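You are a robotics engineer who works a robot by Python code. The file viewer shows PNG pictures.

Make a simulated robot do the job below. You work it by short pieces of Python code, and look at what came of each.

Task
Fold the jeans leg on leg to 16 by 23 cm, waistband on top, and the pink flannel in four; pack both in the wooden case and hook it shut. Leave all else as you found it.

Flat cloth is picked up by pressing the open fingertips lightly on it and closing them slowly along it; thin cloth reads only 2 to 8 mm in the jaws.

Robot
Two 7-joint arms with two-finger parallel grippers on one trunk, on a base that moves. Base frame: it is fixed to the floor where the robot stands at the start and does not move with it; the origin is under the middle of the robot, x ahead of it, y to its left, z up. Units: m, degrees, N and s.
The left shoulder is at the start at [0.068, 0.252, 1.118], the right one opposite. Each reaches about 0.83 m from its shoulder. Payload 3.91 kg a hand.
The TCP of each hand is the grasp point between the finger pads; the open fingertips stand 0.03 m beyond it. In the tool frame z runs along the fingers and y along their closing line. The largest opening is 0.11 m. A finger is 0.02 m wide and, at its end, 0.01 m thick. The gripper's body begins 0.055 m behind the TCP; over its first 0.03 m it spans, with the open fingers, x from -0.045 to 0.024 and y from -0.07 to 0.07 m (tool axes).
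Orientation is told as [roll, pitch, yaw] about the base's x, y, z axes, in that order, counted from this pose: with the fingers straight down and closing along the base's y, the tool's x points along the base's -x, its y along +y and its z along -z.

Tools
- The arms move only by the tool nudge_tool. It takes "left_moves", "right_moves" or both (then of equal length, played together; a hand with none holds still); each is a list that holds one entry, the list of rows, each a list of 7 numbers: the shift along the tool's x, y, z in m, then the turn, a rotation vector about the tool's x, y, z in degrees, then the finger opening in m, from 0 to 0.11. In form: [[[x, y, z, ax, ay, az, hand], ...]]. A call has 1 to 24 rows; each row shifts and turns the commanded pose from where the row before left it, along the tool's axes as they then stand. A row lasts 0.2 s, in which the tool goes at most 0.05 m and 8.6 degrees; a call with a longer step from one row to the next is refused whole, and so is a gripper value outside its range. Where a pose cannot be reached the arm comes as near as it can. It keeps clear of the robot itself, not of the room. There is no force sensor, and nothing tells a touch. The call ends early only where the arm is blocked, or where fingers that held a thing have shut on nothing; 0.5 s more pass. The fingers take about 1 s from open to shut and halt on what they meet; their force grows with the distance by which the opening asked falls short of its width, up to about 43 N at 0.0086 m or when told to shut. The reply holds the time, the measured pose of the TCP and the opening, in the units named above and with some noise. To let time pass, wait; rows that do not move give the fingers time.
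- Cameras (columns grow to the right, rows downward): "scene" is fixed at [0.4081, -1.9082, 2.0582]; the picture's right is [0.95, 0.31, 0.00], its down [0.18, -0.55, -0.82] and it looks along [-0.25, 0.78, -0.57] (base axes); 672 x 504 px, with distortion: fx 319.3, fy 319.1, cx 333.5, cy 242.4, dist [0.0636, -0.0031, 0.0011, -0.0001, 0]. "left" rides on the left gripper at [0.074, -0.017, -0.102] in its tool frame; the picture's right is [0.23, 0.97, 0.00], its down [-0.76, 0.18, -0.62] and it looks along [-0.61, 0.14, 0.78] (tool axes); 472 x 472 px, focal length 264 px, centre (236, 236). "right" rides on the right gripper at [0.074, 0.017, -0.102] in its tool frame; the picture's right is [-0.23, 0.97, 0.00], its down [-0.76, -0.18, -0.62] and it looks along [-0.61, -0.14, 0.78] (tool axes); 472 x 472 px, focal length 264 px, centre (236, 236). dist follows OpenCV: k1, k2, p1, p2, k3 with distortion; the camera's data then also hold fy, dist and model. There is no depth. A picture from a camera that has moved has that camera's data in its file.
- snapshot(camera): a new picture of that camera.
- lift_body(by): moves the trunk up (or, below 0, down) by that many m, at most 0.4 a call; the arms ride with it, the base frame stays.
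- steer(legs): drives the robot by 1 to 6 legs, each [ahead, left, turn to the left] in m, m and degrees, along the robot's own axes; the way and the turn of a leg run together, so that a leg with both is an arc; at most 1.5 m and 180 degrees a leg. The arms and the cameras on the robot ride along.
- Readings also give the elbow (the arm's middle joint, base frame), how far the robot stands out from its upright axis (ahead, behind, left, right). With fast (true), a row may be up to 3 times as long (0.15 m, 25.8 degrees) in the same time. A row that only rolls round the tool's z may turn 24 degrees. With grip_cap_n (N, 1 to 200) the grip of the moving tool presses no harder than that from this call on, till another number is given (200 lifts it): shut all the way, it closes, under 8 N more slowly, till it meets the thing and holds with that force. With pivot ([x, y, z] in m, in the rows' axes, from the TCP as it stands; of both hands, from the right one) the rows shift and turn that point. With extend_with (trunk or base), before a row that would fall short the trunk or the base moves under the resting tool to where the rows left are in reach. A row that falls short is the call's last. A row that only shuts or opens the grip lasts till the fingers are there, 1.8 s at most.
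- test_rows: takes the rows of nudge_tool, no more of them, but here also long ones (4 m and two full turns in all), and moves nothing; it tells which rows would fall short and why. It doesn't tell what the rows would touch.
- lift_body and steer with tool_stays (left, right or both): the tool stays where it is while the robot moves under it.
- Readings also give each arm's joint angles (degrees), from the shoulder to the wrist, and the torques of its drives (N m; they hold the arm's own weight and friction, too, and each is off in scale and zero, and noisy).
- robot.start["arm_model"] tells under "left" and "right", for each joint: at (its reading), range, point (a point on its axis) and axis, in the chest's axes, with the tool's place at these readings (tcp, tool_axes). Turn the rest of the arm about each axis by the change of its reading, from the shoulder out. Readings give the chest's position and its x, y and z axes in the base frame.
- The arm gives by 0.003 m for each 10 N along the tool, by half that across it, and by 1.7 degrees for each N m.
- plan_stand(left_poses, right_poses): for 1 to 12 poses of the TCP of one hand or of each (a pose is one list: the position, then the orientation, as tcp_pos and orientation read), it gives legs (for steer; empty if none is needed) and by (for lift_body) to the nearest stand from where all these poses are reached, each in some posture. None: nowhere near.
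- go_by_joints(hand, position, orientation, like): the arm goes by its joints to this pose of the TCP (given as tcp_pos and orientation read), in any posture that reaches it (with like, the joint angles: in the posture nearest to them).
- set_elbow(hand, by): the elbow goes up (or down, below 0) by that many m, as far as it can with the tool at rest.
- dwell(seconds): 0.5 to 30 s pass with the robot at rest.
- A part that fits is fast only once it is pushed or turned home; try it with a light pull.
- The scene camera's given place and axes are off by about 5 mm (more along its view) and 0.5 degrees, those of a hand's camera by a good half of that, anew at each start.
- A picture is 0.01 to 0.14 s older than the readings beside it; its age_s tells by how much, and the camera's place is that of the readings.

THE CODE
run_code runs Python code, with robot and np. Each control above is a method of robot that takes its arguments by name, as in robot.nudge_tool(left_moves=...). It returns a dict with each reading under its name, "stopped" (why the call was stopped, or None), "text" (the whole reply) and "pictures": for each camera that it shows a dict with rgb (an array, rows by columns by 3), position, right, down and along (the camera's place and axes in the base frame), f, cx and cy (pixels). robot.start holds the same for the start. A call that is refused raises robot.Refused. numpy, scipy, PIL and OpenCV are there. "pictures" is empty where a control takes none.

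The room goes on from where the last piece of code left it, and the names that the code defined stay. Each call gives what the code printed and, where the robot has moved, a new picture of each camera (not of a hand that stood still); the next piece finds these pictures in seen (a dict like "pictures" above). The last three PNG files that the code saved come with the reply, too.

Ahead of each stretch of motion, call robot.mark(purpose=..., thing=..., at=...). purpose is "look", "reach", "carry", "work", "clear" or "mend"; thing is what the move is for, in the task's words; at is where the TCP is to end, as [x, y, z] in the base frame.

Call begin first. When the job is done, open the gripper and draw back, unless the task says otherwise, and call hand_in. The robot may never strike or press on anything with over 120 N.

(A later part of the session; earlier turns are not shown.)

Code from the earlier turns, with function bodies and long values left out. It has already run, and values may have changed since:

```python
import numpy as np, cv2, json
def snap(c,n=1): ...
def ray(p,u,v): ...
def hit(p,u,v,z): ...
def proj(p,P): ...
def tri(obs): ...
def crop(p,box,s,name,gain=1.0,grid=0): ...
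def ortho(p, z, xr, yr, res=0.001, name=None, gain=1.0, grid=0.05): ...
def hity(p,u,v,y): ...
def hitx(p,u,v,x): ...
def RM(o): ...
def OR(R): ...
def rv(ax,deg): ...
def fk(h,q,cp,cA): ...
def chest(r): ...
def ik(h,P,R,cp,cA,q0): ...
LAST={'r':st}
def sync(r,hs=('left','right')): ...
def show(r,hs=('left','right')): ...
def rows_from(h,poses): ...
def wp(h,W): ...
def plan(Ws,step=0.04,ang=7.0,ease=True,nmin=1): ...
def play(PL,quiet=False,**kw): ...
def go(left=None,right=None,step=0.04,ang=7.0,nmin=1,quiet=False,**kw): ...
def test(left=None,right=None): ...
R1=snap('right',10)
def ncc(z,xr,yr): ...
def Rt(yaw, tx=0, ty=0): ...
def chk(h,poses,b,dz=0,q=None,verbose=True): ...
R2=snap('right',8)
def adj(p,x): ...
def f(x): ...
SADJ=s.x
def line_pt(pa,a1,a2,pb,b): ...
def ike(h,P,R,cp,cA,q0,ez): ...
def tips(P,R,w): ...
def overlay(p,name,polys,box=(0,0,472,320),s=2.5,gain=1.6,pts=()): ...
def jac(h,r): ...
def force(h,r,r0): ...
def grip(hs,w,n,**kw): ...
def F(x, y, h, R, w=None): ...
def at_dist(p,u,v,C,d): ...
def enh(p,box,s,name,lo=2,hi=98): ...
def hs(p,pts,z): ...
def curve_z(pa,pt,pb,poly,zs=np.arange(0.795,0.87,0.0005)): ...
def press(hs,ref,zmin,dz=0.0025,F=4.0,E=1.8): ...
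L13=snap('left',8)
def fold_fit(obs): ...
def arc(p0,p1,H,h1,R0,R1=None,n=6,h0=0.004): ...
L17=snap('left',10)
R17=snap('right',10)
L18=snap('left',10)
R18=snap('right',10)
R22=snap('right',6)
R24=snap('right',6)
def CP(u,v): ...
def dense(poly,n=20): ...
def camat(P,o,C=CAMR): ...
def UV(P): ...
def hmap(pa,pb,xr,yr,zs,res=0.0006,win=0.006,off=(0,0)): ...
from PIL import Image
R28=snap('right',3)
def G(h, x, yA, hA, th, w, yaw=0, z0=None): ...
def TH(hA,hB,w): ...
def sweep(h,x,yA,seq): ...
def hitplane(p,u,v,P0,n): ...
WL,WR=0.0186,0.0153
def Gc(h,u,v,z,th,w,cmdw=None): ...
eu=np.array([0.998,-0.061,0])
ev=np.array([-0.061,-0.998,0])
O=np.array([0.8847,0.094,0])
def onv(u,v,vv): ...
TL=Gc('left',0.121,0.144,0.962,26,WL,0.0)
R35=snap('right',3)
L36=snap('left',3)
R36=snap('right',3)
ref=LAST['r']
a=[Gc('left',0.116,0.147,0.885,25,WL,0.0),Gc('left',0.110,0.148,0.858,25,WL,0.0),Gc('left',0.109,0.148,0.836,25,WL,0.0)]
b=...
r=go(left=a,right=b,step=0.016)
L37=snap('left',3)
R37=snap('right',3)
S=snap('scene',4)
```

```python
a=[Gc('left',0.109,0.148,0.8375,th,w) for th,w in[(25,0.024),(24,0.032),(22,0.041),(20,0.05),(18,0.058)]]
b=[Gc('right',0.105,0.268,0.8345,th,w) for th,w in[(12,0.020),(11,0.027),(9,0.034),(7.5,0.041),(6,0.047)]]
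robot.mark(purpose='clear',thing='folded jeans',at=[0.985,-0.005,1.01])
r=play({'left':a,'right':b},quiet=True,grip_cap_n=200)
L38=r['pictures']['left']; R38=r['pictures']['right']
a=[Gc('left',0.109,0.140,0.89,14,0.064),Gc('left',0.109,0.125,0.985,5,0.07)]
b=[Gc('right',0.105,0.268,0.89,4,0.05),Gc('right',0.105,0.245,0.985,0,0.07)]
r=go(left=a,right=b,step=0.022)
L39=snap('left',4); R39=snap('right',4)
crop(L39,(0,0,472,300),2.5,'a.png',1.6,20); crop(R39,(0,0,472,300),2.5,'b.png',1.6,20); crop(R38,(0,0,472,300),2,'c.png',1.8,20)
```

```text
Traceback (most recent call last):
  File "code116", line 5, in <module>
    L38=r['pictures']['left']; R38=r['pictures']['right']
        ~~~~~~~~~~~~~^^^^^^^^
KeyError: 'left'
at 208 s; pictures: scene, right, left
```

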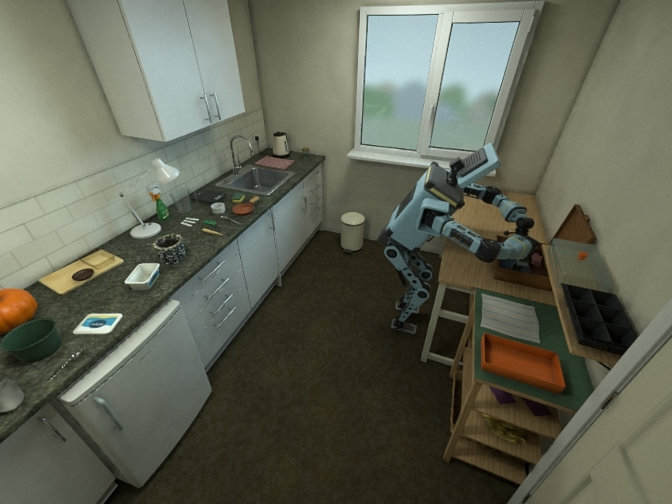

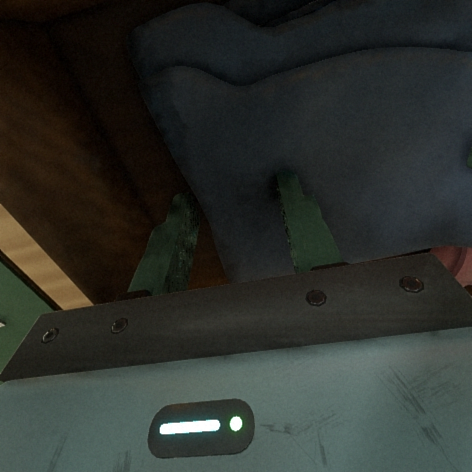

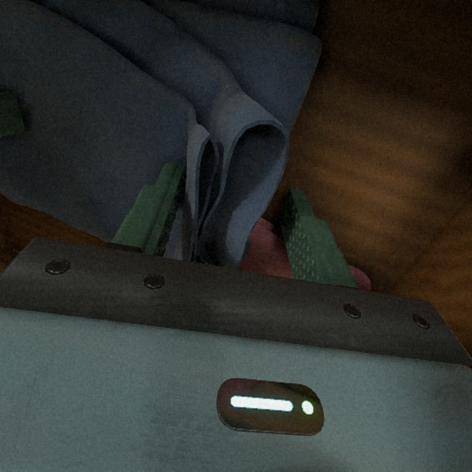

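```python
L38=seen['left']; R38=seen['right']
a=[Gc('left',0.109,0.141,0.89,14,0.064),Gc('left',0.109,0.125,0.985,5,0.07)]
b=[Gc('right',0.105,0.268,0.89,4,0.05),Gc('right',0.105,0.245,0.985,0,0.07)]
robot.mark(purpose='clear',thing='folded jeans',at=a[-1][0].round(3).tolist())
r=go(left=a,right=b,step=0.022)
L39=snap('left',4); R39=snap('right',4)
crop(L39,(0,0,472,300),2.5,'a.png',1.6,20); crop(R39,(0,0,472,300),2.5,'b.png',1.6,20)
```

```text
left [0.9889, -0.0007, 1.0115] [-5.1, 0.0, -3.4] w 0.0702 err mm [ 0.8 -0.7 -0.3] q [128.0, 3.8, -92.7, 62.4, 102.7, -88.6, 55.6] elb [0.806, 0.263, 1.18] tq [15.29, 0.2, 5.39, -0.91, 0.07, 0.31, 0.27]
right [0.9728, -0.1931, 1.0148] [0.2, 0.3, -3.7] w 0.0684 err mm [ 0.4 -1.3 -0.2] q [128.7, 36.7, -92.2, 86.5, 98.7, -94.8, 53.4] elb [0.7528, -0.4081, 1.1749] tq [19.3, -1.42, 7.98, -2.53, -0.17, -0.23, 0.04]
t 210.6 stopped None base [0.4076, 0.0219, -0.2] chest [0.4581, 0.0208, 1.133]
at 211 s; pictures: scene, right, left, a.png, b.png
```

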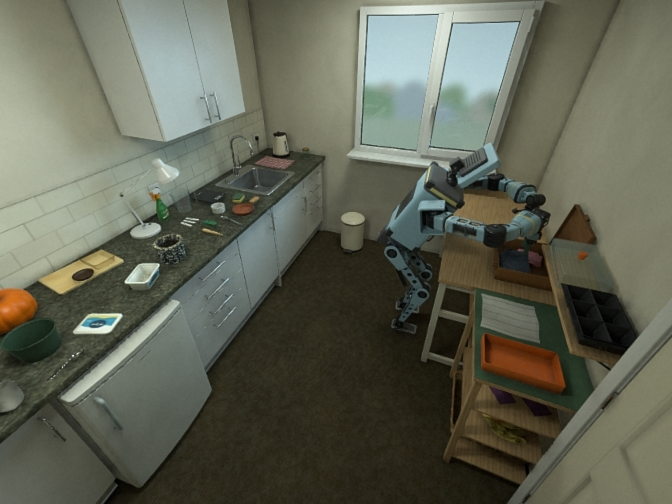

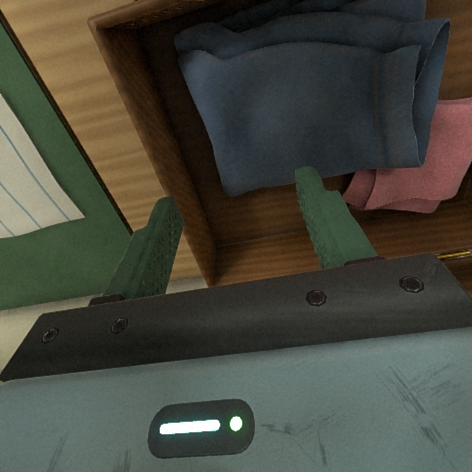

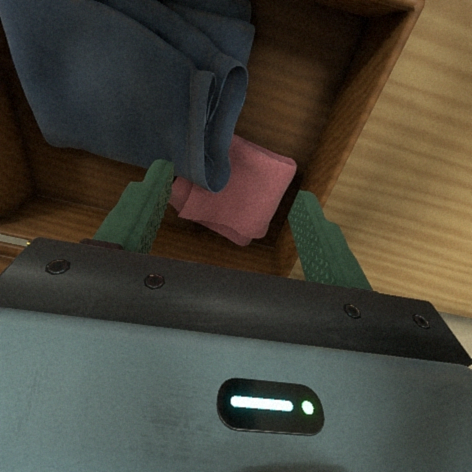

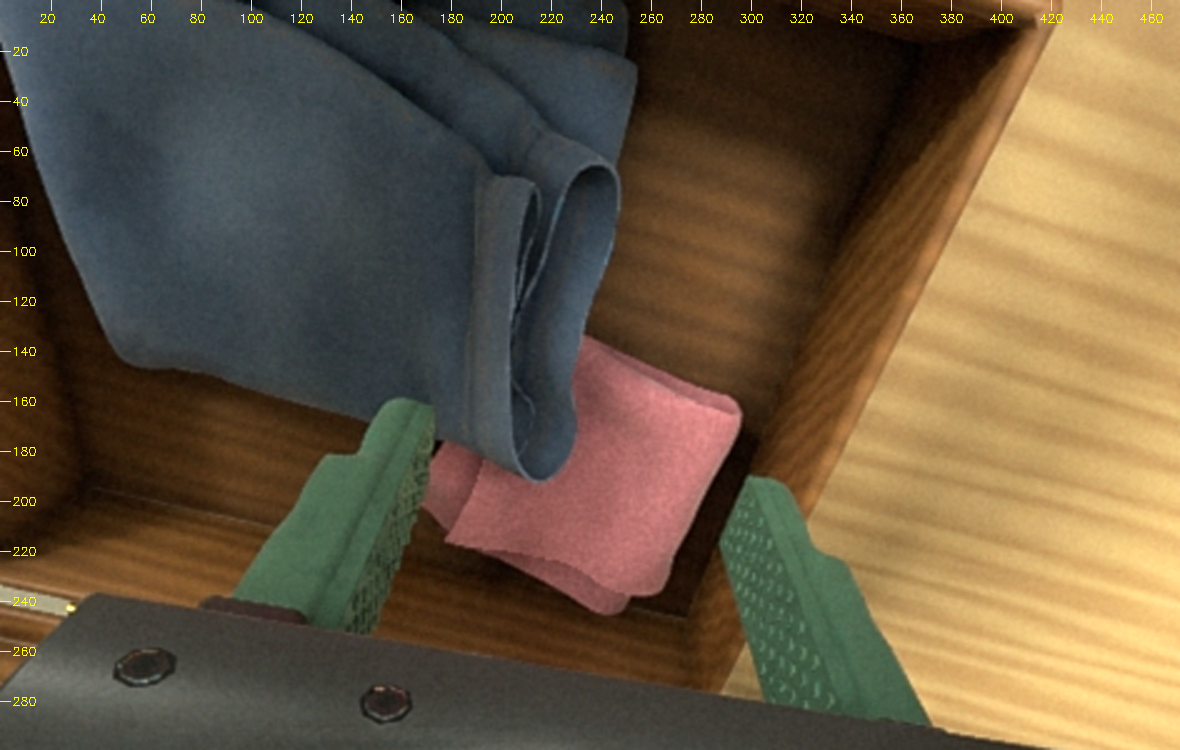

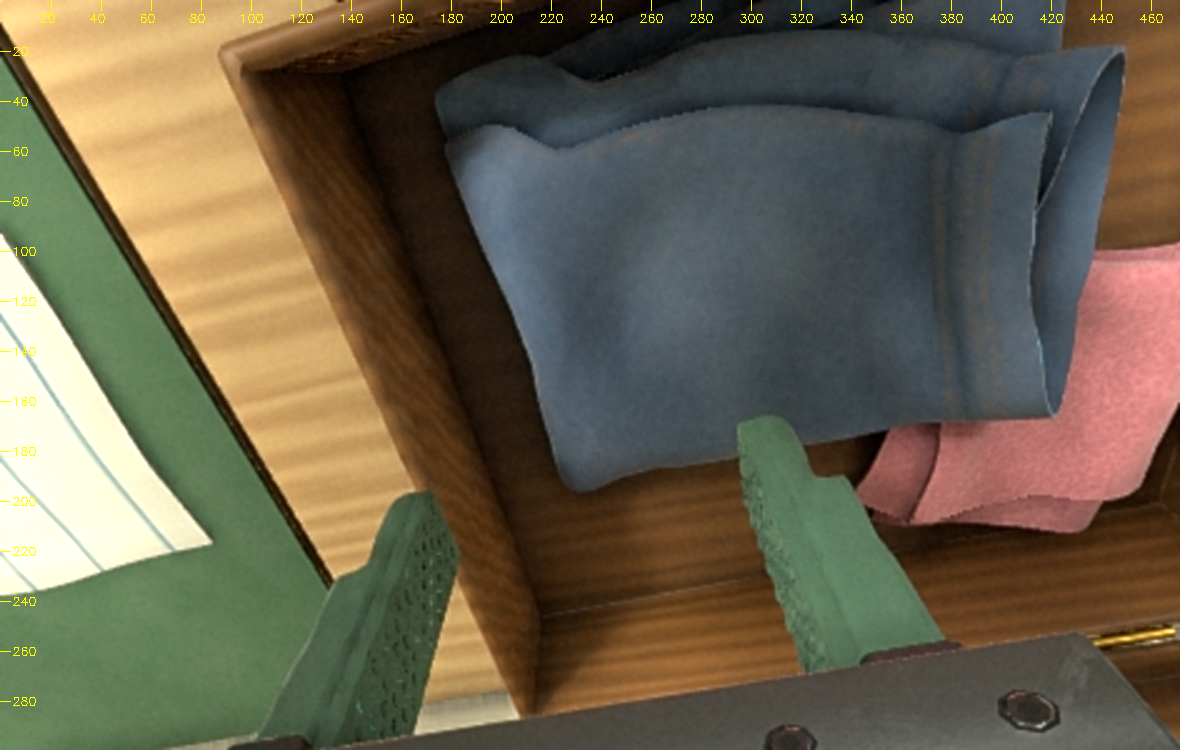

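```python
def T(name,*a):
    P,e=tri(list(a)); print(name,'uv',np.round(UV(P),3),'z %.3f'%P[2],np.round(e,1).tolist()); return P
T('low band near',(L39,241,66),(R39,448,18)); T('top band near',(L39,212,70),(R39,419,45)); T('band far',(L39,214,191),(R39,421,166)); T('right roll far',(L39,52,143),(R39,228,195))
T('flannel top far-right',(L39,178,216),(R39,364,208)); T('flannel far-left low',(L39,245,245),(R39,432,212)); T('flannel far-left top',(L39,263,237),(R39,453,196))
for n,p,u,v,z in[('roll near',R39,174,37,0.84),('roll near2',R39,178,58,0.84),('roll mid',R39,211,140,0.83),('cuff near',L39,254,26,0.82),('cuff near low',L39,250,2,0.82),('fl 2nd',R39,343,201,0.815),('fl 2nd',R39,356,172,0.815),('near edge',R39,230,20,0.815),('near edge',R39,262,2,0.815),('fl near-left',L39,295,163,0.825)]:
    print(n,np.round(UV(hit(p,u,v,z)),3))
print('corners',np.round(UV(hit(R39,97,28,0.888)),3),np.round(UV(hit(R39,87,19,0.888)),3),np.round(UV(hit(L39,414,9,0.888)),3))
T('floor back right',(L39,34,195),(R39,215,246)); T('floor back left',(L39,275,245),(R39,464,201))
a=ortho(R39,0.838,(0.86,1.18),(-0.29,0.10),0.0005,None,1.7,0); b=ortho(L39,0.838,(0.86,1.18),(-0.29,0.10),0.0005,None,1.7,0)
Image.fromarray(np.hstack([b,a])).save('c.png')
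crop(R39,(320,140,472,240),7,'a.png',1.6,10); crop(L39,(160,120,310,260),7,'b.png',1.4,10)
```

```text
low band near uv [0.06  0.109] z 0.866 [[-0.1, 0.4], [0.1, -0.6]]
top band near uv [0.07  0.131] z 0.872 [[-0.7, 3.1], [0.6, -3.6]]
band far uv [0.175 0.11 ] z 0.871 [[-0.4, 1.4], [-0.1, -1.6]]
right roll far uv [0.193 0.312] z 0.819 [[0.1, -0.3], [0.1, 0.3]]
flannel top far-right uv [0.236 0.149] z 0.842 [[0.1, -0.3], [0.1, 0.3]]
flannel far-left low uv [0.276 0.053] z 0.822 [[-0.4, 1.2], [-0.2, -1.4]]
flannel far-left top uv [0.255 0.033] z 0.822 [[-0.5, 1.7], [-0.2, -2.0]]
roll near [0.024 0.315]
roll near2 [0.039 0.317]
roll mid [0.117 0.311]
cuff near [0.033 0.108]
cuff near low [0.019 0.115]
fl 2nd [0.238 0.166]
fl 2nd [0.199 0.151]
near edge [0.024 0.267]
near edge [0.018 0.237]
fl near-left [0.139 0.03 ]
corners [0.009 0.356] [0.003 0.36 ] [0.003 0.01 ]
floor back right uv [0.276 0.353] z 0.816 [[0.4, -1.6], [0.3, 1.5]]
floor back left uv [0.272 0.01 ] z 0.813 [[-0.8, 2.4], [-0.2, -2.8]]
at 211 s; pictures: c.png, a.png, b.png
```

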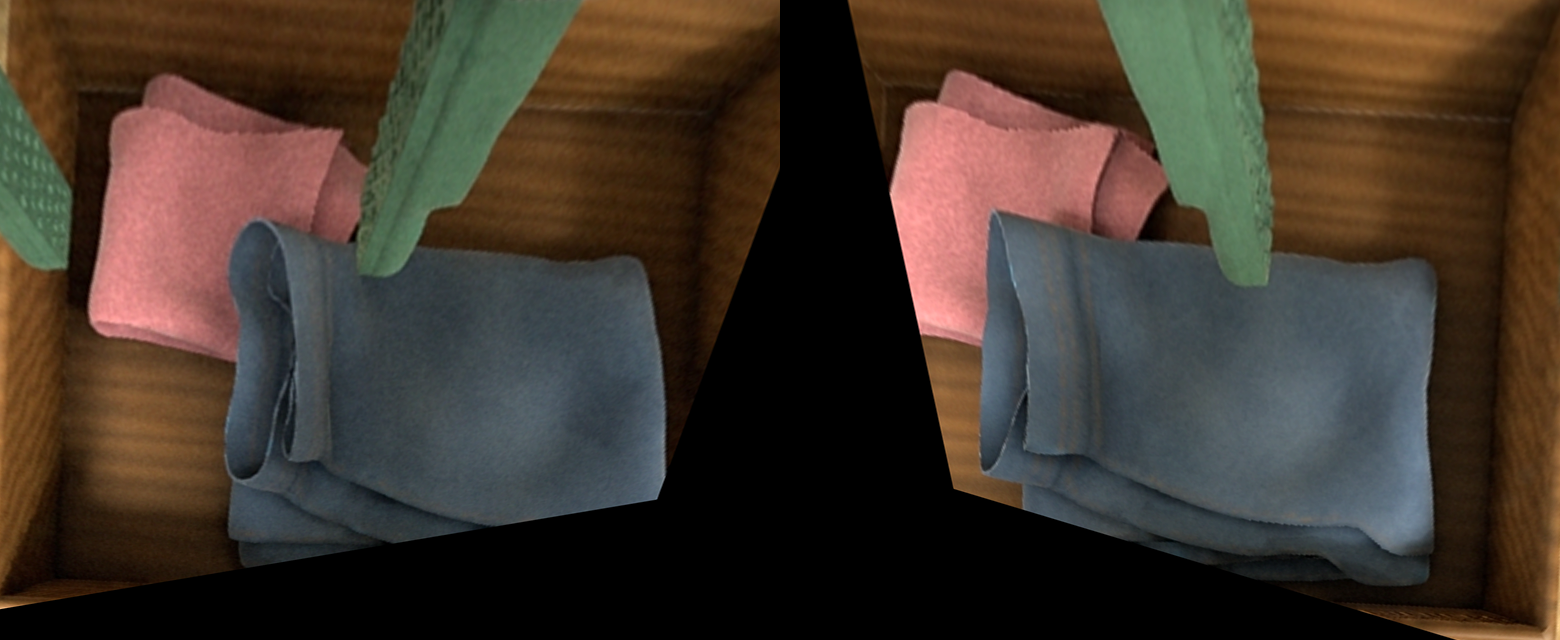

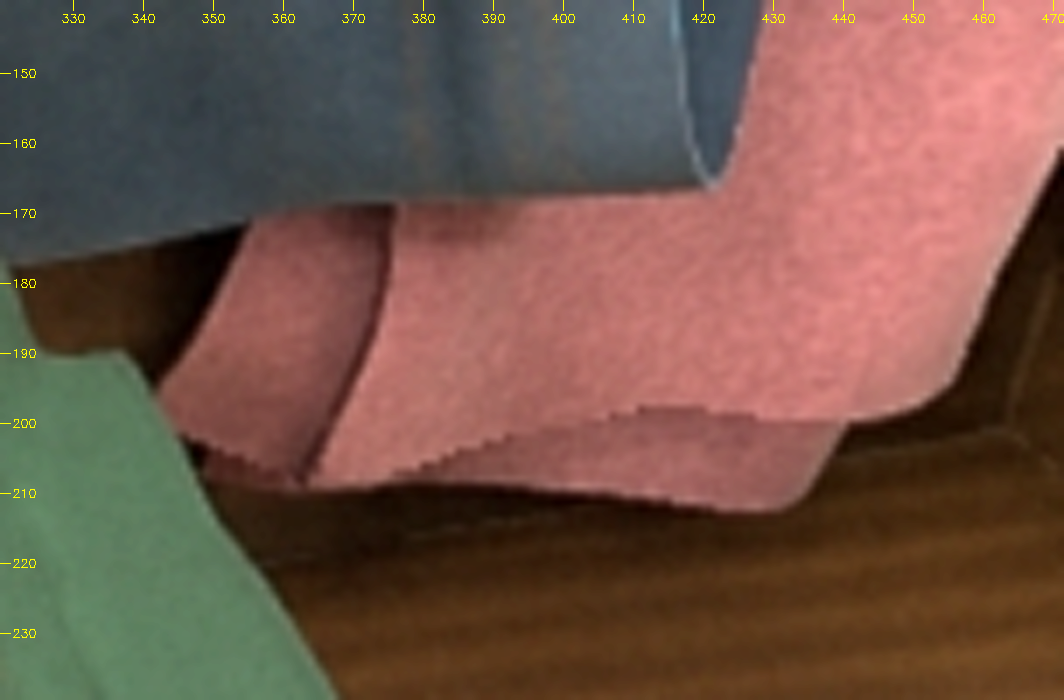

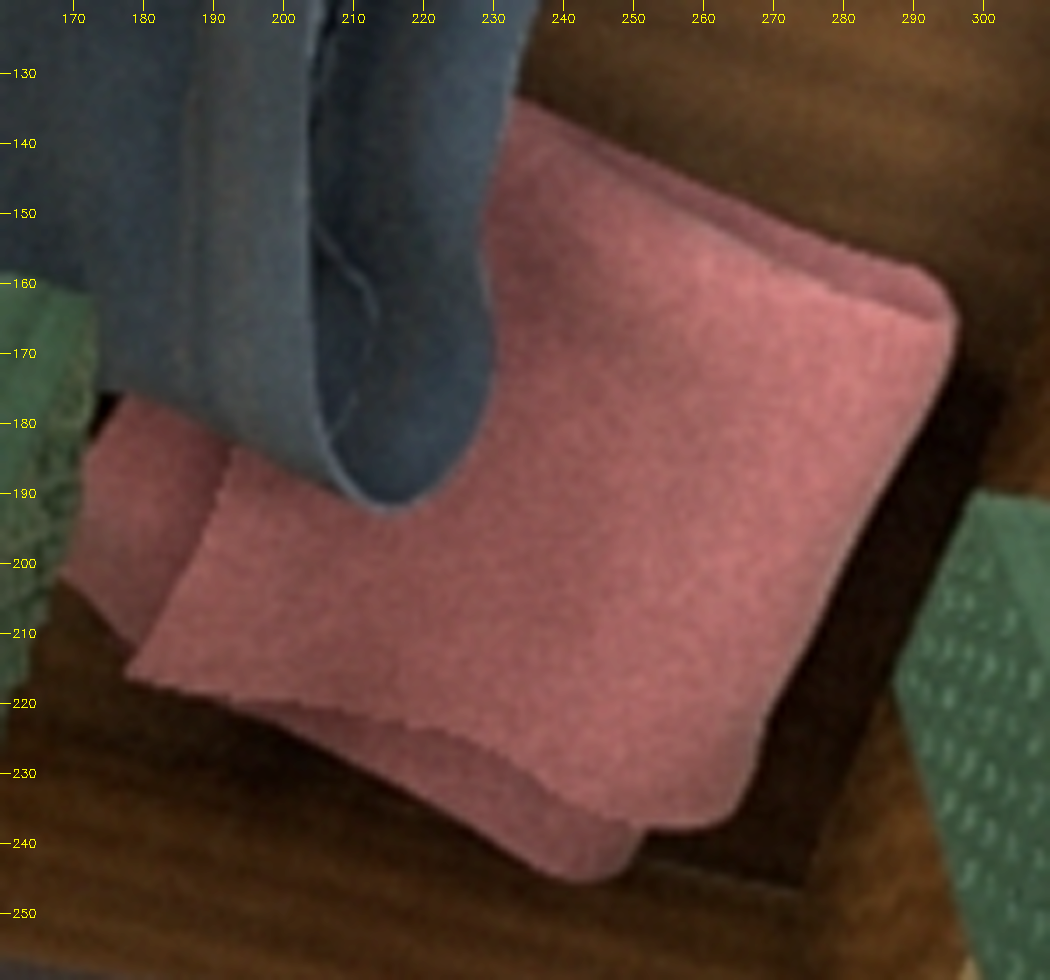

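```python
for n,p,pts in[('R',R39,[(215,246),(464,201),(136,29)]),('L',L39,[(34,195),(275,245),(366,17)])]:
    print(n,[np.round(UV(hit(p,u,v,0.809)),3) for u,v in pts],np.round(UV(p['position']),3))
def silv(p,u,v,zc,r,side):
    # extreme v of a roll (axis along u, centre height zc, radius r) from its outline pixel
    d=ray(p,u,v); dv=d@ev; ang=np.arctan2(dv,-d[2]); vv=UV(hit(p,u,v,zc))[1]
    return round(vv-side*r/np.cos(ang)+side*r,4)
print('R: right roll',[silv(R39,u,v,0.828,0.019,1) for u,v in[(174,37),(178,60),(190,90),(211,140),(222,185)]],'cuff roll',silv(R39,424,8,0.821,0.012,-1))
print('L: right roll',[silv(L39,u,v,0.828,0.019,1) for u,v in[(1,14),(12,55),(28,98),(45,135)]],'cuff roll',[silv(L39,u,v,0.821,0.012,-1) for u,v in[(254,28),(250,48),(246,64)]],'band',[np.round(UV(hit(L39,u,v,0.858))[1],4) for u,v in[(247,80),(243,105),(231,165)]])
crop(R39,(150,0,472,120),3.7,'a.png',2.6,20)
```

```text
R [array([0.279, 0.355]), array([0.28 , 0.005]), array([0.01 , 0.353])] [0.031 0.264]
L [array([0.285, 0.361]), array([0.27 , 0.009]), array([0.005, 0.015])] [0.037 0.097]
R: right roll [np.float64(0.3167), np.float64(0.3196), np.float64(0.3177), np.float64(0.3107), np.float64(0.3137)] cuff roll 0.1056
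L: right roll [np.float64(0.3236), np.float64(0.3226), np.float64(0.3169), np.float64(0.3073)] cuff roll [np.float64(0.107), np.float64(0.107), np.float64(0.107)] band [np.float64(0.102), np.float64(0.101), np.float64(0.099)]
at 211 s; pictures: a.png
```

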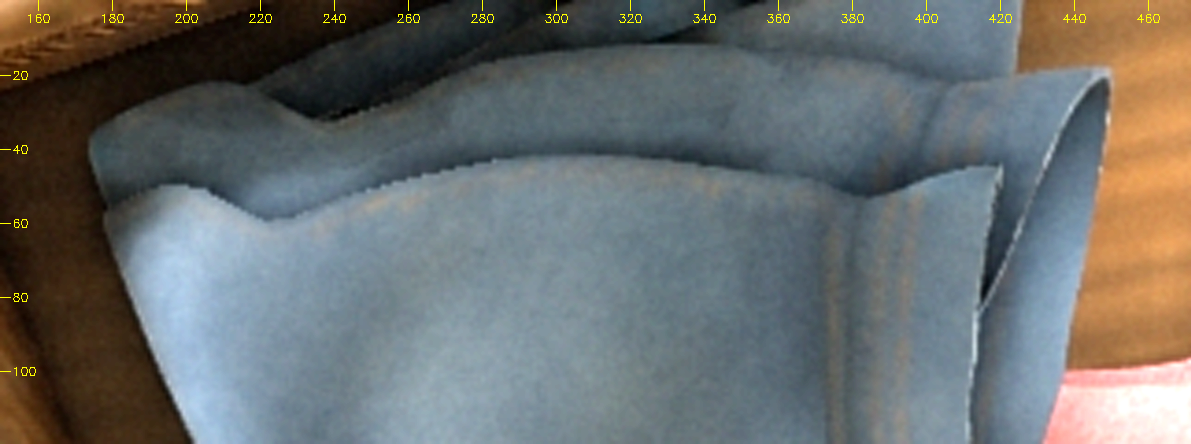

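```python
def tile(items,name,s=7,half=(32,24),gain=1.4,cols=3):
    ims=[]
    for p,P in items:
        uv=proj(p,np.array(P))[0]; u0=int(round(uv[0]))-half[0]; v0=int(round(uv[1]))-half[1]
        a=cv2.copyMakeBorder(p['rgb'],100,100,100,100,cv2.BORDER_CONSTANT)[v0+100:v0+100+2*half[1],u0+100:u0+100+2*half[0]]
        b=np.clip(cv2.resize(a,None,fx=s,fy=s,interpolation=cv2.INTER_CUBIC).astype(float)*gain,0,255).astype(np.uint8).copy()
        for u in range((u0//10+1)*10,u0+2*half[0],10):
            X=int((u-u0+.5)*s); cv2.line(b,(X,0),(X,7),(255,255,0),1); cv2.putText(b,str(u),(X-12,18),0,0.36,(255,255,0),1)
        for v in range((v0//10+1)*10,v0+2*half[1],10):
            Y=int((v-v0+.5)*s); cv2.line(b,(0,Y),(7,Y),(255,255,0),1); cv2.putText(b,str(v),(9,Y+4),0,0.36,(255,255,0),1)
        ims.append(b)
    while len(ims)%cols: ims.append(np.zeros_like(ims[0]))
    Image.fromarray(np.vstack([np.hstack(ims[i:i+cols]) for i in range(0,len(ims),cols)])).save(name)
KL=np.array([0.868,0.038,0.855]); KR=np.array([0.853,-0.205,0.855])
names=[k for k,v in globals().items() if isinstance(v,dict) and 'rgb' in v and k[0] in 'LR' and len(k)>1]
for nm,K in(('L',KL),('R',KR)):
    for k in names:
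        p=globals()[k]; dd=(K-p['position'])@p['along']
        if 0.02<dd<0.45:
            uv=proj(p,K)[0]
            if 0<uv[0]<472 and 0<uv[1]<265: print(nm,k,uv.round(0),round(dd,3),np.round(p['position'],2))
```

```text
L R2 [ 81. 114.] 0.346 [0.71 0.26 1.2 ]
L L9 [ 17. 194.] 0.211 [0.73 0.21 1.02]
L R10 [103. 256.] 0.325 [0.69 0.25 1.09]
L R11 [362. 253.] 0.36 [ 0.59 -0.08  1.12]
L L13 [ 86. 238.] 0.183 [0.74 0.11 1.  ]
L R13 [362. 253.] 0.36 [ 0.59 -0.08  1.12]
L Rr [362. 253.] 0.36 [ 0.59 -0.08  1.12]
L L14 [30. 83.] 0.403 [0.72 0.57 0.95]
L R15 [362. 253.] 0.359 [ 0.59 -0.08  1.12]
L L17 [334. 251.] 0.128 [0.81 0.12 0.95]
L L18 [329. 208.] 0.181 [0.78 0.12 1.01]
L L19 [461. 261.] 0.122 [0.75 0.11 0.94]
L R22 [423. 216.] 0.252 [ 0.68 -0.19  0.95]
L R28 [119. 167.] 0.247 [0.8  0.17 1.09]
L L35 [231.  98.] 0.228 [0.83 0.15 1.08]
L R35 [281. 100.] 0.23 [ 0.81 -0.04  1.1 ]
R R17 [ 55. 163.] 0.099 [ 0.78 -0.22  0.95]
R R18 [ 91. 149.] 0.155 [ 0.75 -0.23  1.01]
R R24 [256. 173.] 0.291 [ 0.73 -0.09  1.1 ]
R L35 [33. 26.] 0.282 [0.83 0.15 1.08]
R R35 [  7. 183.] 0.222 [ 0.81 -0.04  1.1 ]
at 211 s; pictures: none, as the robot has not moved
```

```python
tile([(L17,KL),(L18,KL),(R28,KL),(L13,KL),(R2,KL),(R22,KL)],'a.png',s=6,half=(42,42))
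tile([(R17,KR),(R18,KR),(R24,KR),(R35,KR+[0,0.02,0])],'b.png',s=5,half=(62,62),cols=2)
tile([(R1,KL),(R1,KR)],'c.png',s=14,half=(25,20),cols=2)
```

```text
at 211 s; pictures: a.png, b.png, c.png
```

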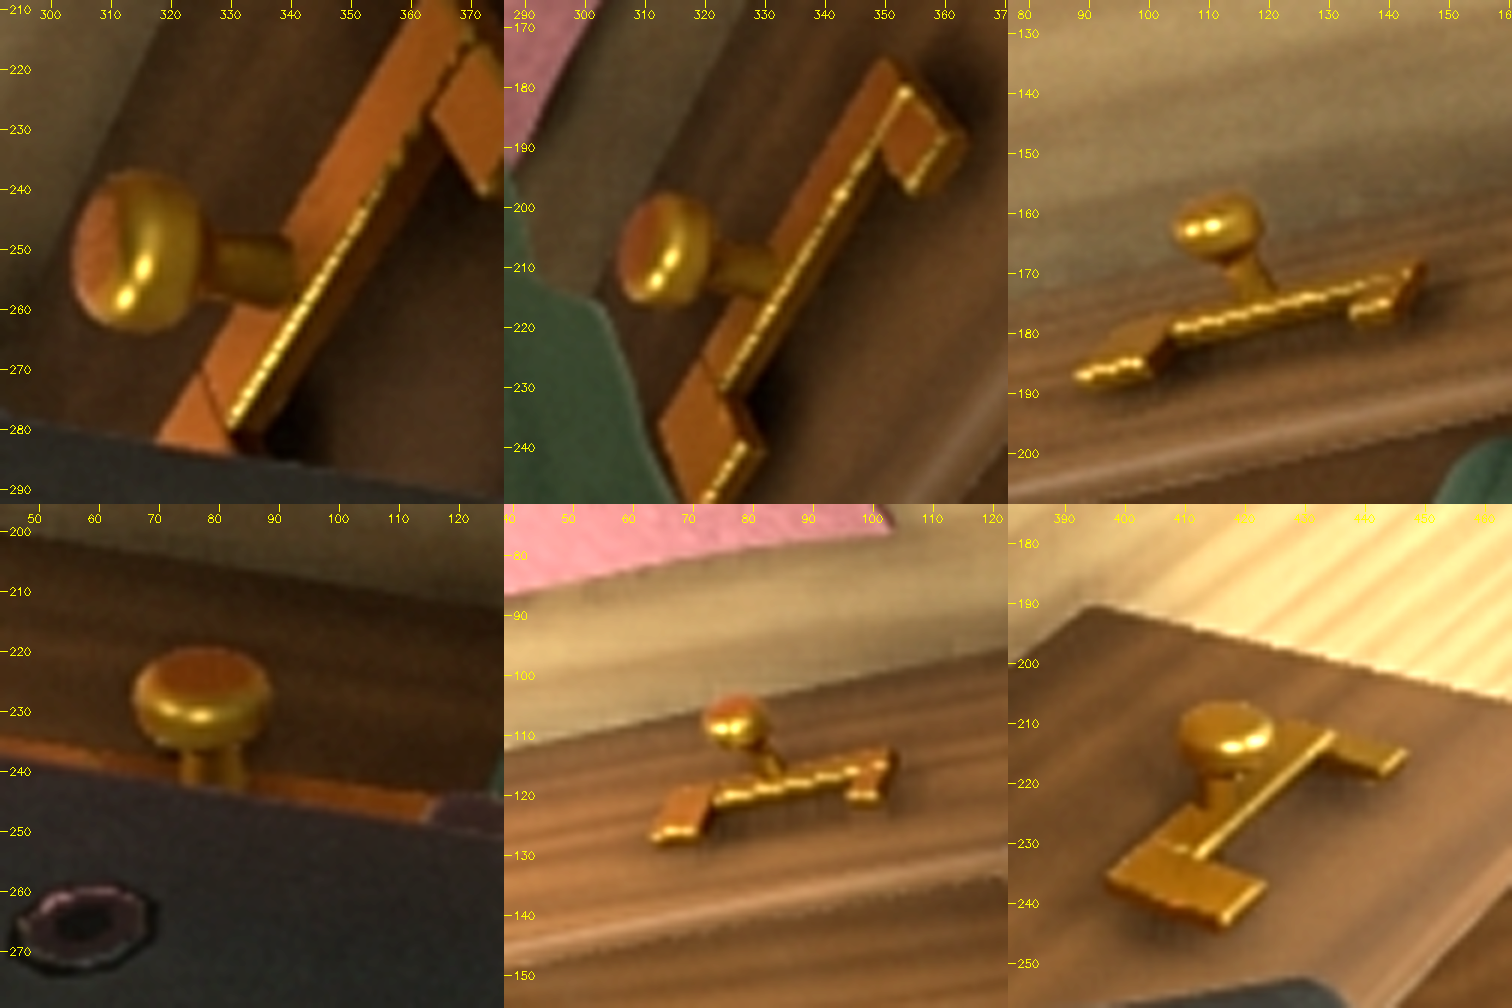

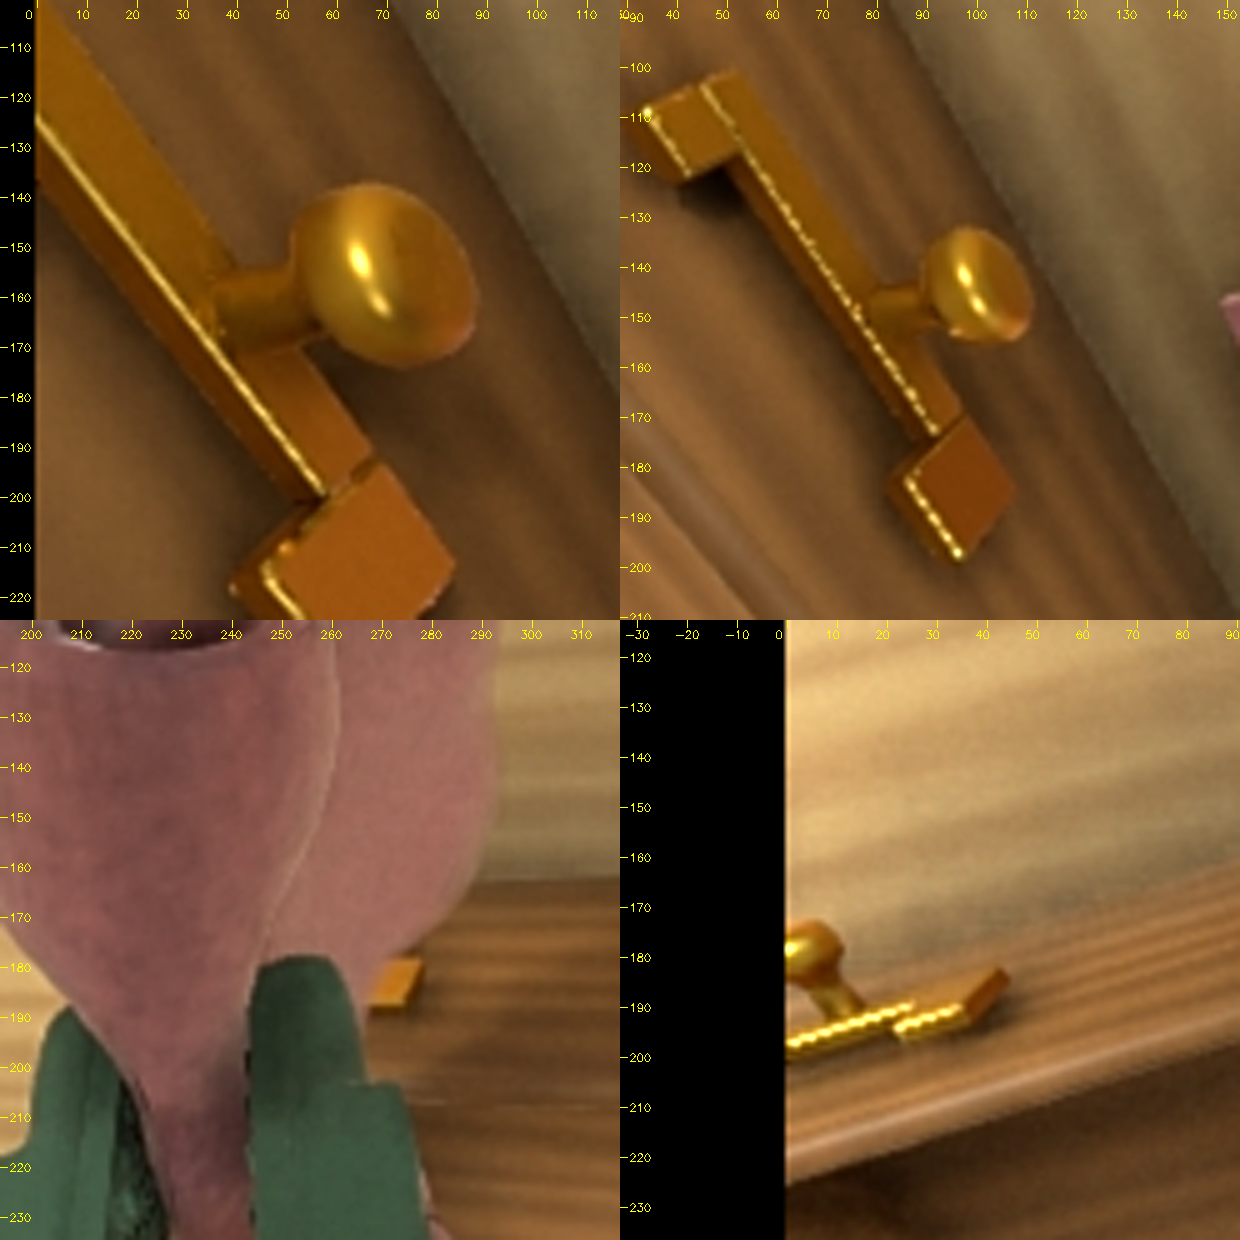

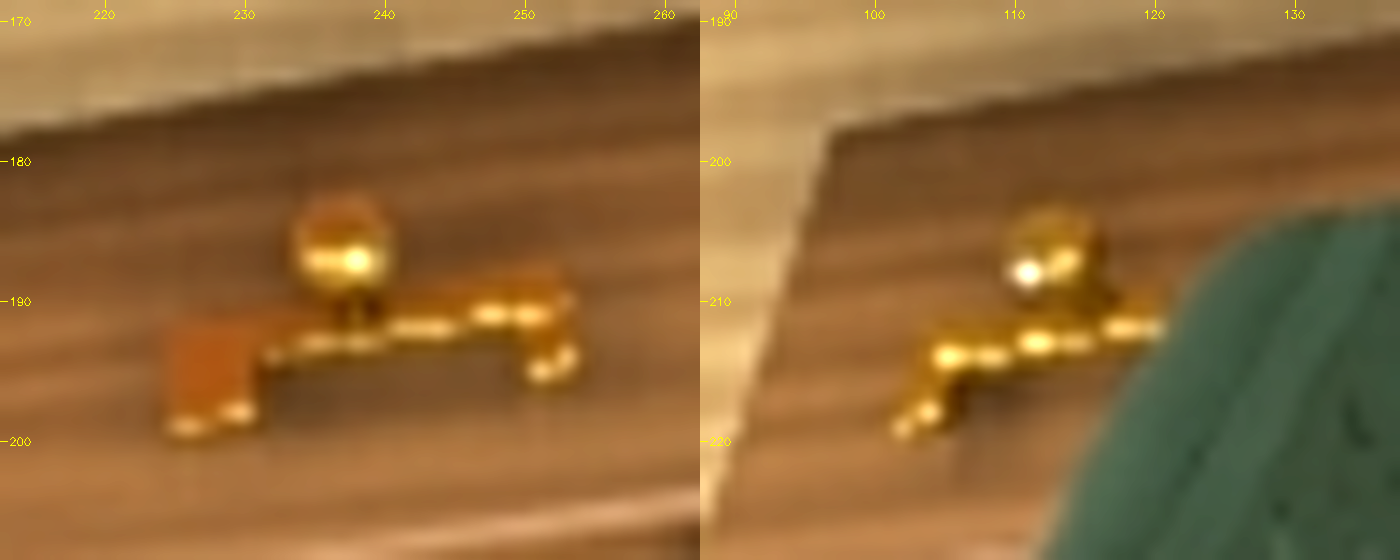

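```python
def W3(u,v,z): return O+eu*u+ev*v+np.array([0,0,z])
def front(p,u,vr,zr,res=0.0002,gain=1.4):
    vs=np.arange(vr[0],vr[1],res); zs=np.arange(zr[1],zr[0],-res); V,Z=np.meshgrid(vs,zs)
    P=O+eu*u+V.ravel()[:,None]*ev+Z.ravel()[:,None]*np.array([0,0,1.])
    uv=proj(p,P).astype(np.float32); uv[((P-p['position'])@p['along'])<=0]=-10
    o=cv2.remap(p['rgb'],uv[:,0].reshape(V.shape),uv[:,1].reshape(V.shape),cv2.INTER_CUBIC)
    o=np.clip(o.astype(float)*gain,0,255).astype(np.uint8).copy()
    for v in np.arange(np.ceil(vr[0]*100)/100,vr[1],0.01):
        c=int((v-vr[0])/res); cv2.line(o,(c,0),(c,8),(255,255,255),1); cv2.putText(o,'%d'%round(v*1000),(c-10,20),0,0.38,(255,255,255),1)
    for z in np.arange(np.ceil(zr[0]*100)/100,zr[1],0.01):
        c=int((zr[1]-z)/res); cv2.line(o,(0,c),(8,c),(255,255,255),1); cv2.putText(o,'%d'%round(z*1000),(10,c+4),0,0.38,(255,255,255),1)
    return o
T('knob L',(L17,314.5,250.5),(L18,313.5,207),(L13,77.5,228),(R28,111.3,162),(R2,77,107.7),(R22,417,213),(R1,237,186))
T('knob L (left cam)',(L17,314.5,250.5),(L18,313.5,207),(L13,77.5,228))
T('knob L (right cam)',(R28,111.3,162),(R2,77,107.7),(R22,417,213),(R1,237,186))
T('knob R',(R17,69.5,155.5),(R18,100,143.5),(R35,3.5,179),(R1,112.8,206.5))
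T('plate L top inner',(R28,88,187.3),(R2,62.5,127.5),(R22,416,244),(R1,225,199.5))
T('plate R top inner',(R18,96.5,199),(R35,36,192),(R24,275,188))
T('plate R low inner',(R18,107.7,184.5),(R35,43,182.5),(R24,278,178.5),(R17,84,213.5))
ims=[front(p,-0.004,(0.0,0.11),(0.82,0.90)) for p in(L18,R22,R2,R1)]
Image.fromarray(np.vstack([np.hstack(ims[:2]),np.hstack(ims[2:])])).save('a.png')
ims=[front(p,-0.004,(0.255,0.365),(0.82,0.90)) for p in(R18,R17,R35,R1)]
Image.fromarray(np.vstack([np.hstack(ims[:2]),np.hstack(ims[2:])])).save('b.png')
```

```text
knob L uv [-0.02   0.061] z 0.852 [[2.3, 1.0], [3.3, 1.2], [3.0, -0.6], [1.5, -1.3], [-1.3, 0.7], [1.4, -1.6], [-1.7, -0.7]]
knob L (left cam) uv [-0.022  0.061] z 0.854 [[-0.8, 1.9], [1.2, 1.2], [2.4, -1.6]]
knob L (right cam) uv [-0.019  0.06 ] z 0.852 [[2.8, -0.4], [-0.2, 1.3], [1.5, -1.0], [-1.2, -0.4]]
knob R uv [-0.017  0.301] z 0.851 [[-1.9, 0.9], [-1.5, 0.6], [1.9, -1.5], [-1.0, -0.1]]
plate L top inner uv [-0.005  0.086] z 0.867 [[2.8, 0.2], [-0.1, 1.1], [1.9, -0.9], [-1.3, -0.6]]
plate R top inner uv [-0.005  0.276] z 0.870 [[-4.0, 0.8], [-0.5, -1.3], [0.5, -1.0]]
plate R low inner uv [-0.006  0.276] z 0.852 [[-2.4, 0.0], [-1.0, -1.9], [1.1, -1.3], [-4.6, 0.6]]
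at 211 s; pictures: a.png, b.png
```

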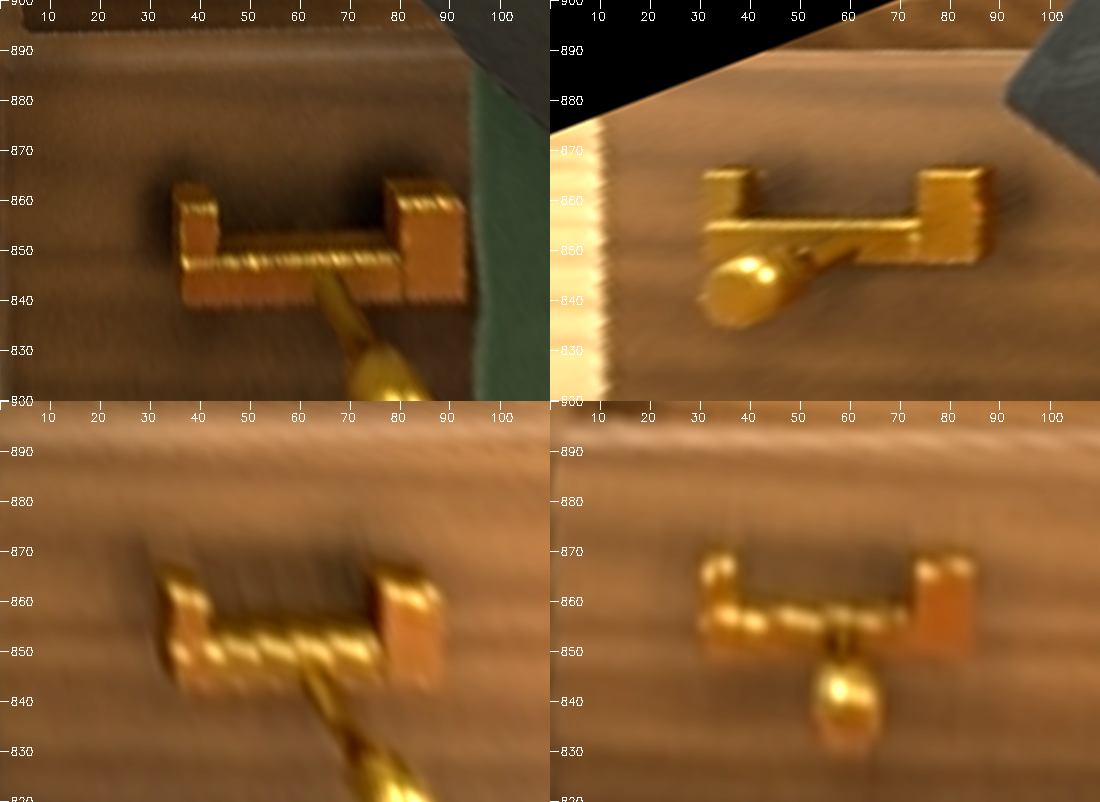

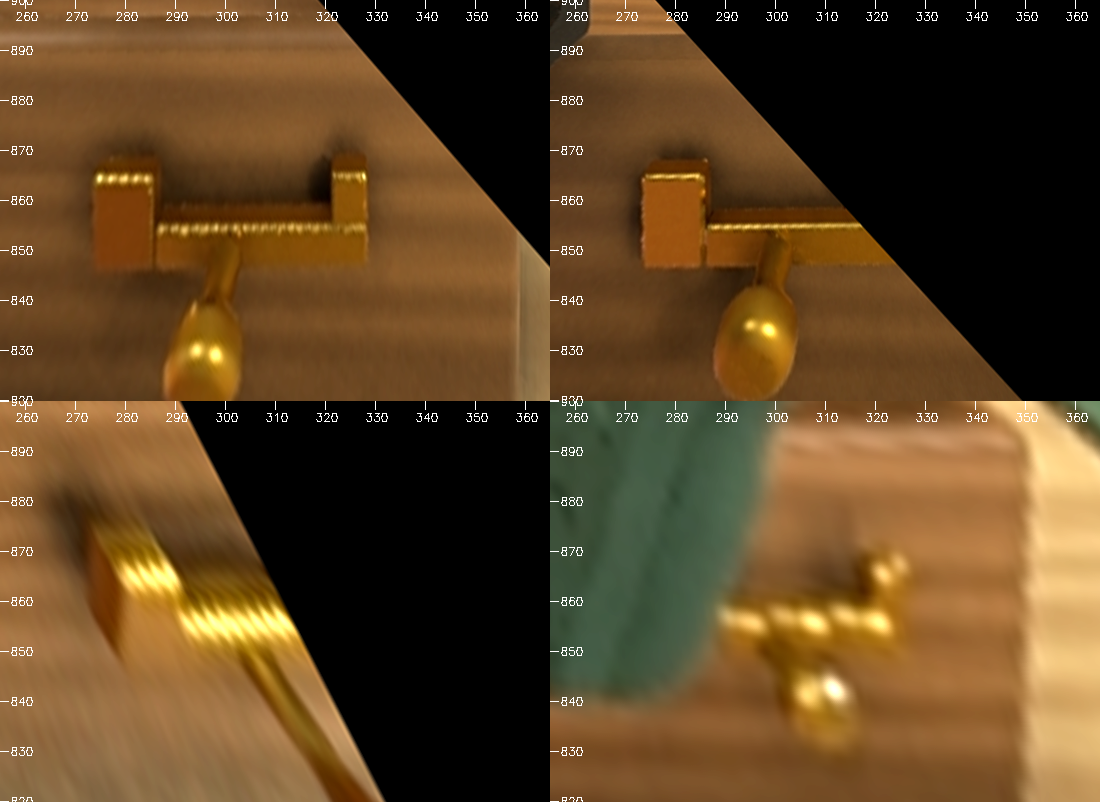

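```python
HU,HZ=0.283,0.890     # hinge in case coordinates
def lidpt(a,b,v,ang):  # a: along the lid from the hinge, b: above the rim plane, ang: opening
    c,s=np.cos(np.radians(ang)),np.sin(np.radians(ang))
    return W3(HU-a*c+b*s,v,HZ+a*s+b*c)
def tipose(P,R,d,w): return (P+(d-0.03)*R[:,2],R,w)   # thing's centre d short of the fingertips
def Rh(h,lean,tx=40):
    s=1 if h=='right' else -1
    return rv([0,0,1],-3.5)@Rt(0,tx,s*lean)
print(lidpt(0.293,0.014,0.18,97),lidpt(0.293,0.014,0.18,0))
b=(0.4076,0.0219)
print('lid')
poses=[tipose(lidpt(0.295,0.014,0.18,a),Rh('right',0,tx),0.006,0.05)[:2] for a,tx in[(97,65),(75,65),(50,62),(25,58),(0,55)]]
q=chk('right',poses,b)
def knob(h,phi):
    s=1 if h=='right' else -1; pv=0.282 if h=='right' else 0.080
    a,bb=0.020,-0.007; c,sn=np.cos(np.radians(phi)),np.sin(np.radians(phi))
    return W3(-0.020,pv+s*(a*c-bb*sn),0.859+a*sn+bb*c)
for bb in[b,(0.33,0.0),(0.30,-0.05)]:
  for h in('right','left'):
    print(h,bb); chk(h,[tipose(knob(h,p),Rh(h,50-p),0.005,0)[:2] for p in(0,45,90)],bb,q=q if h=='right' else None)
```

```text
[ 1.20565816 -0.10592881  1.17910985] [ 0.86374 -0.08503  0.904  ]
lid
right [ 1.18 -0.1   1.19] e0.0 [138.  17. -96.  65.  52. -60.  64.] [ 0.79 -0.3   1.22]
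right [ 1.07 -0.1   1.19] e0.0 [142.  28. -96.  97.  48. -75.  79.] [ 0.76 -0.36  1.24]
right [ 0.96 -0.09  1.14] e0.0 [143.  33. -96. 122.  49. -89.  94.] [ 0.75 -0.39  1.24]
right [ 0.87 -0.09  1.04] e0.0 [ 135.   31. -101.  139.   44.  -99.  111.] [ 0.77 -0.37  1.2 ]
right [ 0.84 -0.08  0.92] e0.0 [ 121.   26. -114.  140.   27. -103.  121.] [ 0.79 -0.35  1.12]
right (0.4076, 0.0219)
right [ 0.83 -0.22  0.86] e0.0 [ 106.   82. -115.  137.   -7.  -22.  139.] [ 0.55 -0.56  1.09]
right [ 0.83 -0.21  0.89] e17.8 [ 64.  54. -51. 142.  29. -92.  73.] [ 0.62 -0.49  0.96]
right [ 0.83 -0.18  0.89] e0.0 [ 127.   24. -123.  134.   50. -113.  101.] [ 0.79 -0.34  1.15]
left (0.4076, 0.0219)
left [0.85 0.05 0.86] e0.0 [ 62.  38. -64. 132.  15. -54. 100.] [0.64 0.46 0.89]
left [0.85 0.04 0.89] e0.0 [  84.   18.  -77.  127.   22. -105.   85.] [0.75 0.35 0.94]
left [0.84 0.01 0.89] e0.0 [ 122.   -9. -113.  105.   60. -113.   95.] [0.8  0.19 1.13]
right (0.33, 0.0)
right [ 0.83 -0.22  0.86] e0.0 [ 104.   70. -106.  125.    7.  -21.  132.] [ 0.53 -0.55  1.08]
right [ 0.83 -0.21  0.89] e0.0 [ 126.   51. -117.  131.   37.  -68.  102.] [ 0.63 -0.49  1.14]
right [ 0.83 -0.18  0.89] e0.0 [ 129.   20. -123.  119.   51. -103.   91.] [ 0.72 -0.34  1.16]
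left (0.33, 0.0)
left [0.85 0.05 0.86] e0.0 [ 67.  38. -60. 119.  28. -46.  90.] [0.59 0.44 0.91]
left [0.85 0.04 0.89] e0.0 [ 89.  23. -74. 117.  27. -93.  79.] [0.68 0.36 0.97]
left [0.84 0.01 0.89] e0.0 [ 113.    0. -105.   97.   43. -113.   77.] [0.73 0.22 1.08]
right (0.3, -0.05)
right [ 0.83 -0.22  0.86] e0.0 [ 104.   60. -104.  121.   10.  -27.  132.] [ 0.56 -0.57  1.06]
right [ 0.83 -0.21  0.89] e0.0 [ 125.   40. -114.  123.   40.  -69.  104.] [ 0.64 -0.49  1.14]
right [ 0.83 -0.18  0.89] e0.0 [ 129.   12. -122.  108.   55. -100.   88.] [ 0.7  -0.34  1.16]
left (0.3, -0.05)
left [0.85 0.05 0.86] e0.0 [ 71.  45. -60. 115.  39. -38.  83.] [0.55 0.42 0.94]
left [0.85 0.04 0.89] e0.0 [ 91.  31. -74. 116.  32. -85.  76.] [0.64 0.35 0.99]
left [0.84 0.01 0.89] e0.0 [ 108.   10.  -98.  100.   32. -113.   67.] [0.7  0.23 1.05]
at 211 s; pictures: none, as the robot has not moved
```

```python
TAB=lidpt(0.294,0.014,0.18,97)
Rl=Rh('right',0,68)
pre=tipose(TAB,Rl,-0.06,0.09); print(pre[0])
mid=((1.03,-0.15,1.12),Rh('right',0,35),0.08)
lw=[((0.95,0.12,1.01),Rh('left',15,12),0.055),((0.88,0.22,0.975),Rh('left',30,30),0.04)]
test(left=lw,right=[mid,pre])
chk('left',[(w[0],w[1]) for w in lw],b); chk('right',[(w[0],w[1]) for w in(mid,pre)],b)
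```

```text
[ 1.12248888 -0.10084195  1.21381699]
every row is in reach
left [0.95 0.12 1.01] e0.0 [127.  35. -89. 101.  94. -75.  65.] [0.76 0.44 1.16]
left [0.88 0.22 0.98] e0.0 [117.  68. -89. 132.  73. -52.  75.] [0.63 0.57 1.12]
right [ 1.03 -0.15  1.12] e0.0 [138.  35. -90.  95.  75. -84.  64.] [ 0.75 -0.39  1.22]
right [ 1.12 -0.1   1.21] e0.0 [140.  24. -93.  84.  46. -69.  72.] [ 0.77 -0.34  1.23]
at 211 s; pictures: scene
```

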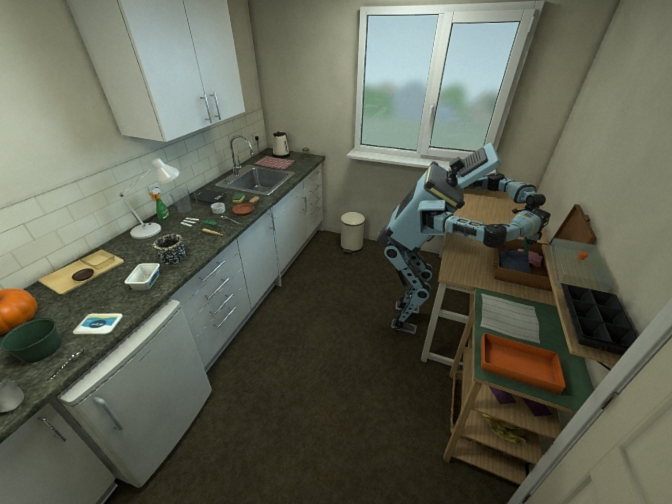

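```python
robot.mark(purpose='reach',thing='lid of the wooden case',at=pre[0].round(3).tolist())
r=go(left=lw,right=[mid,pre],step=0.035,ang=6.5)
R40=snap('right',4); L40=snap('left',3); S=snap('scene',6); Sa=adj(S,SADJ)
overlay(R40,'a.png',[[lidpt(0.283,0,0,97),lidpt(0.283,0,0.363,97),lidpt(0.0,0,0.363,97),lidpt(0,0,0,97)]],(0,0,472,300),2.5,1.3,[TAB])
crop(S,(500,150,620,270),9,'c.png',1.3,10)
```

```text
left [0.8802, 0.2193, 0.975] [-33.7, -25.6, 12.4] w 0.0399 err mm [ 0.2 -0.7  0. ] q [118.1, 68.4, -90.8, 132.1, 72.9, -50.9, 74.6] elb [0.63, 0.5699, 1.121] tq [8.27, -0.48, 6.01, 0.43, -0.1, 0.84, 0.24]
right [1.1232, -0.1023, 1.2128] [-0.5, -68.0, -3.0] w 0.0903 err mm [ 0.7 -1.5 -1. ] q [139.4, 23.7, -93.5, 83.1, 45.9, -68.6, 72.0] elb [0.7702, -0.339, 1.2349] tq [19.28, -0.43, 8.04, -3.61, -1.05, 0.04, 0.06]
t 213.7 stopped None base [0.4076, 0.0219, -0.2] chest [0.4582, 0.0211, 1.1312]
at 214 s; pictures: scene, right, left, a.png, c.png
```

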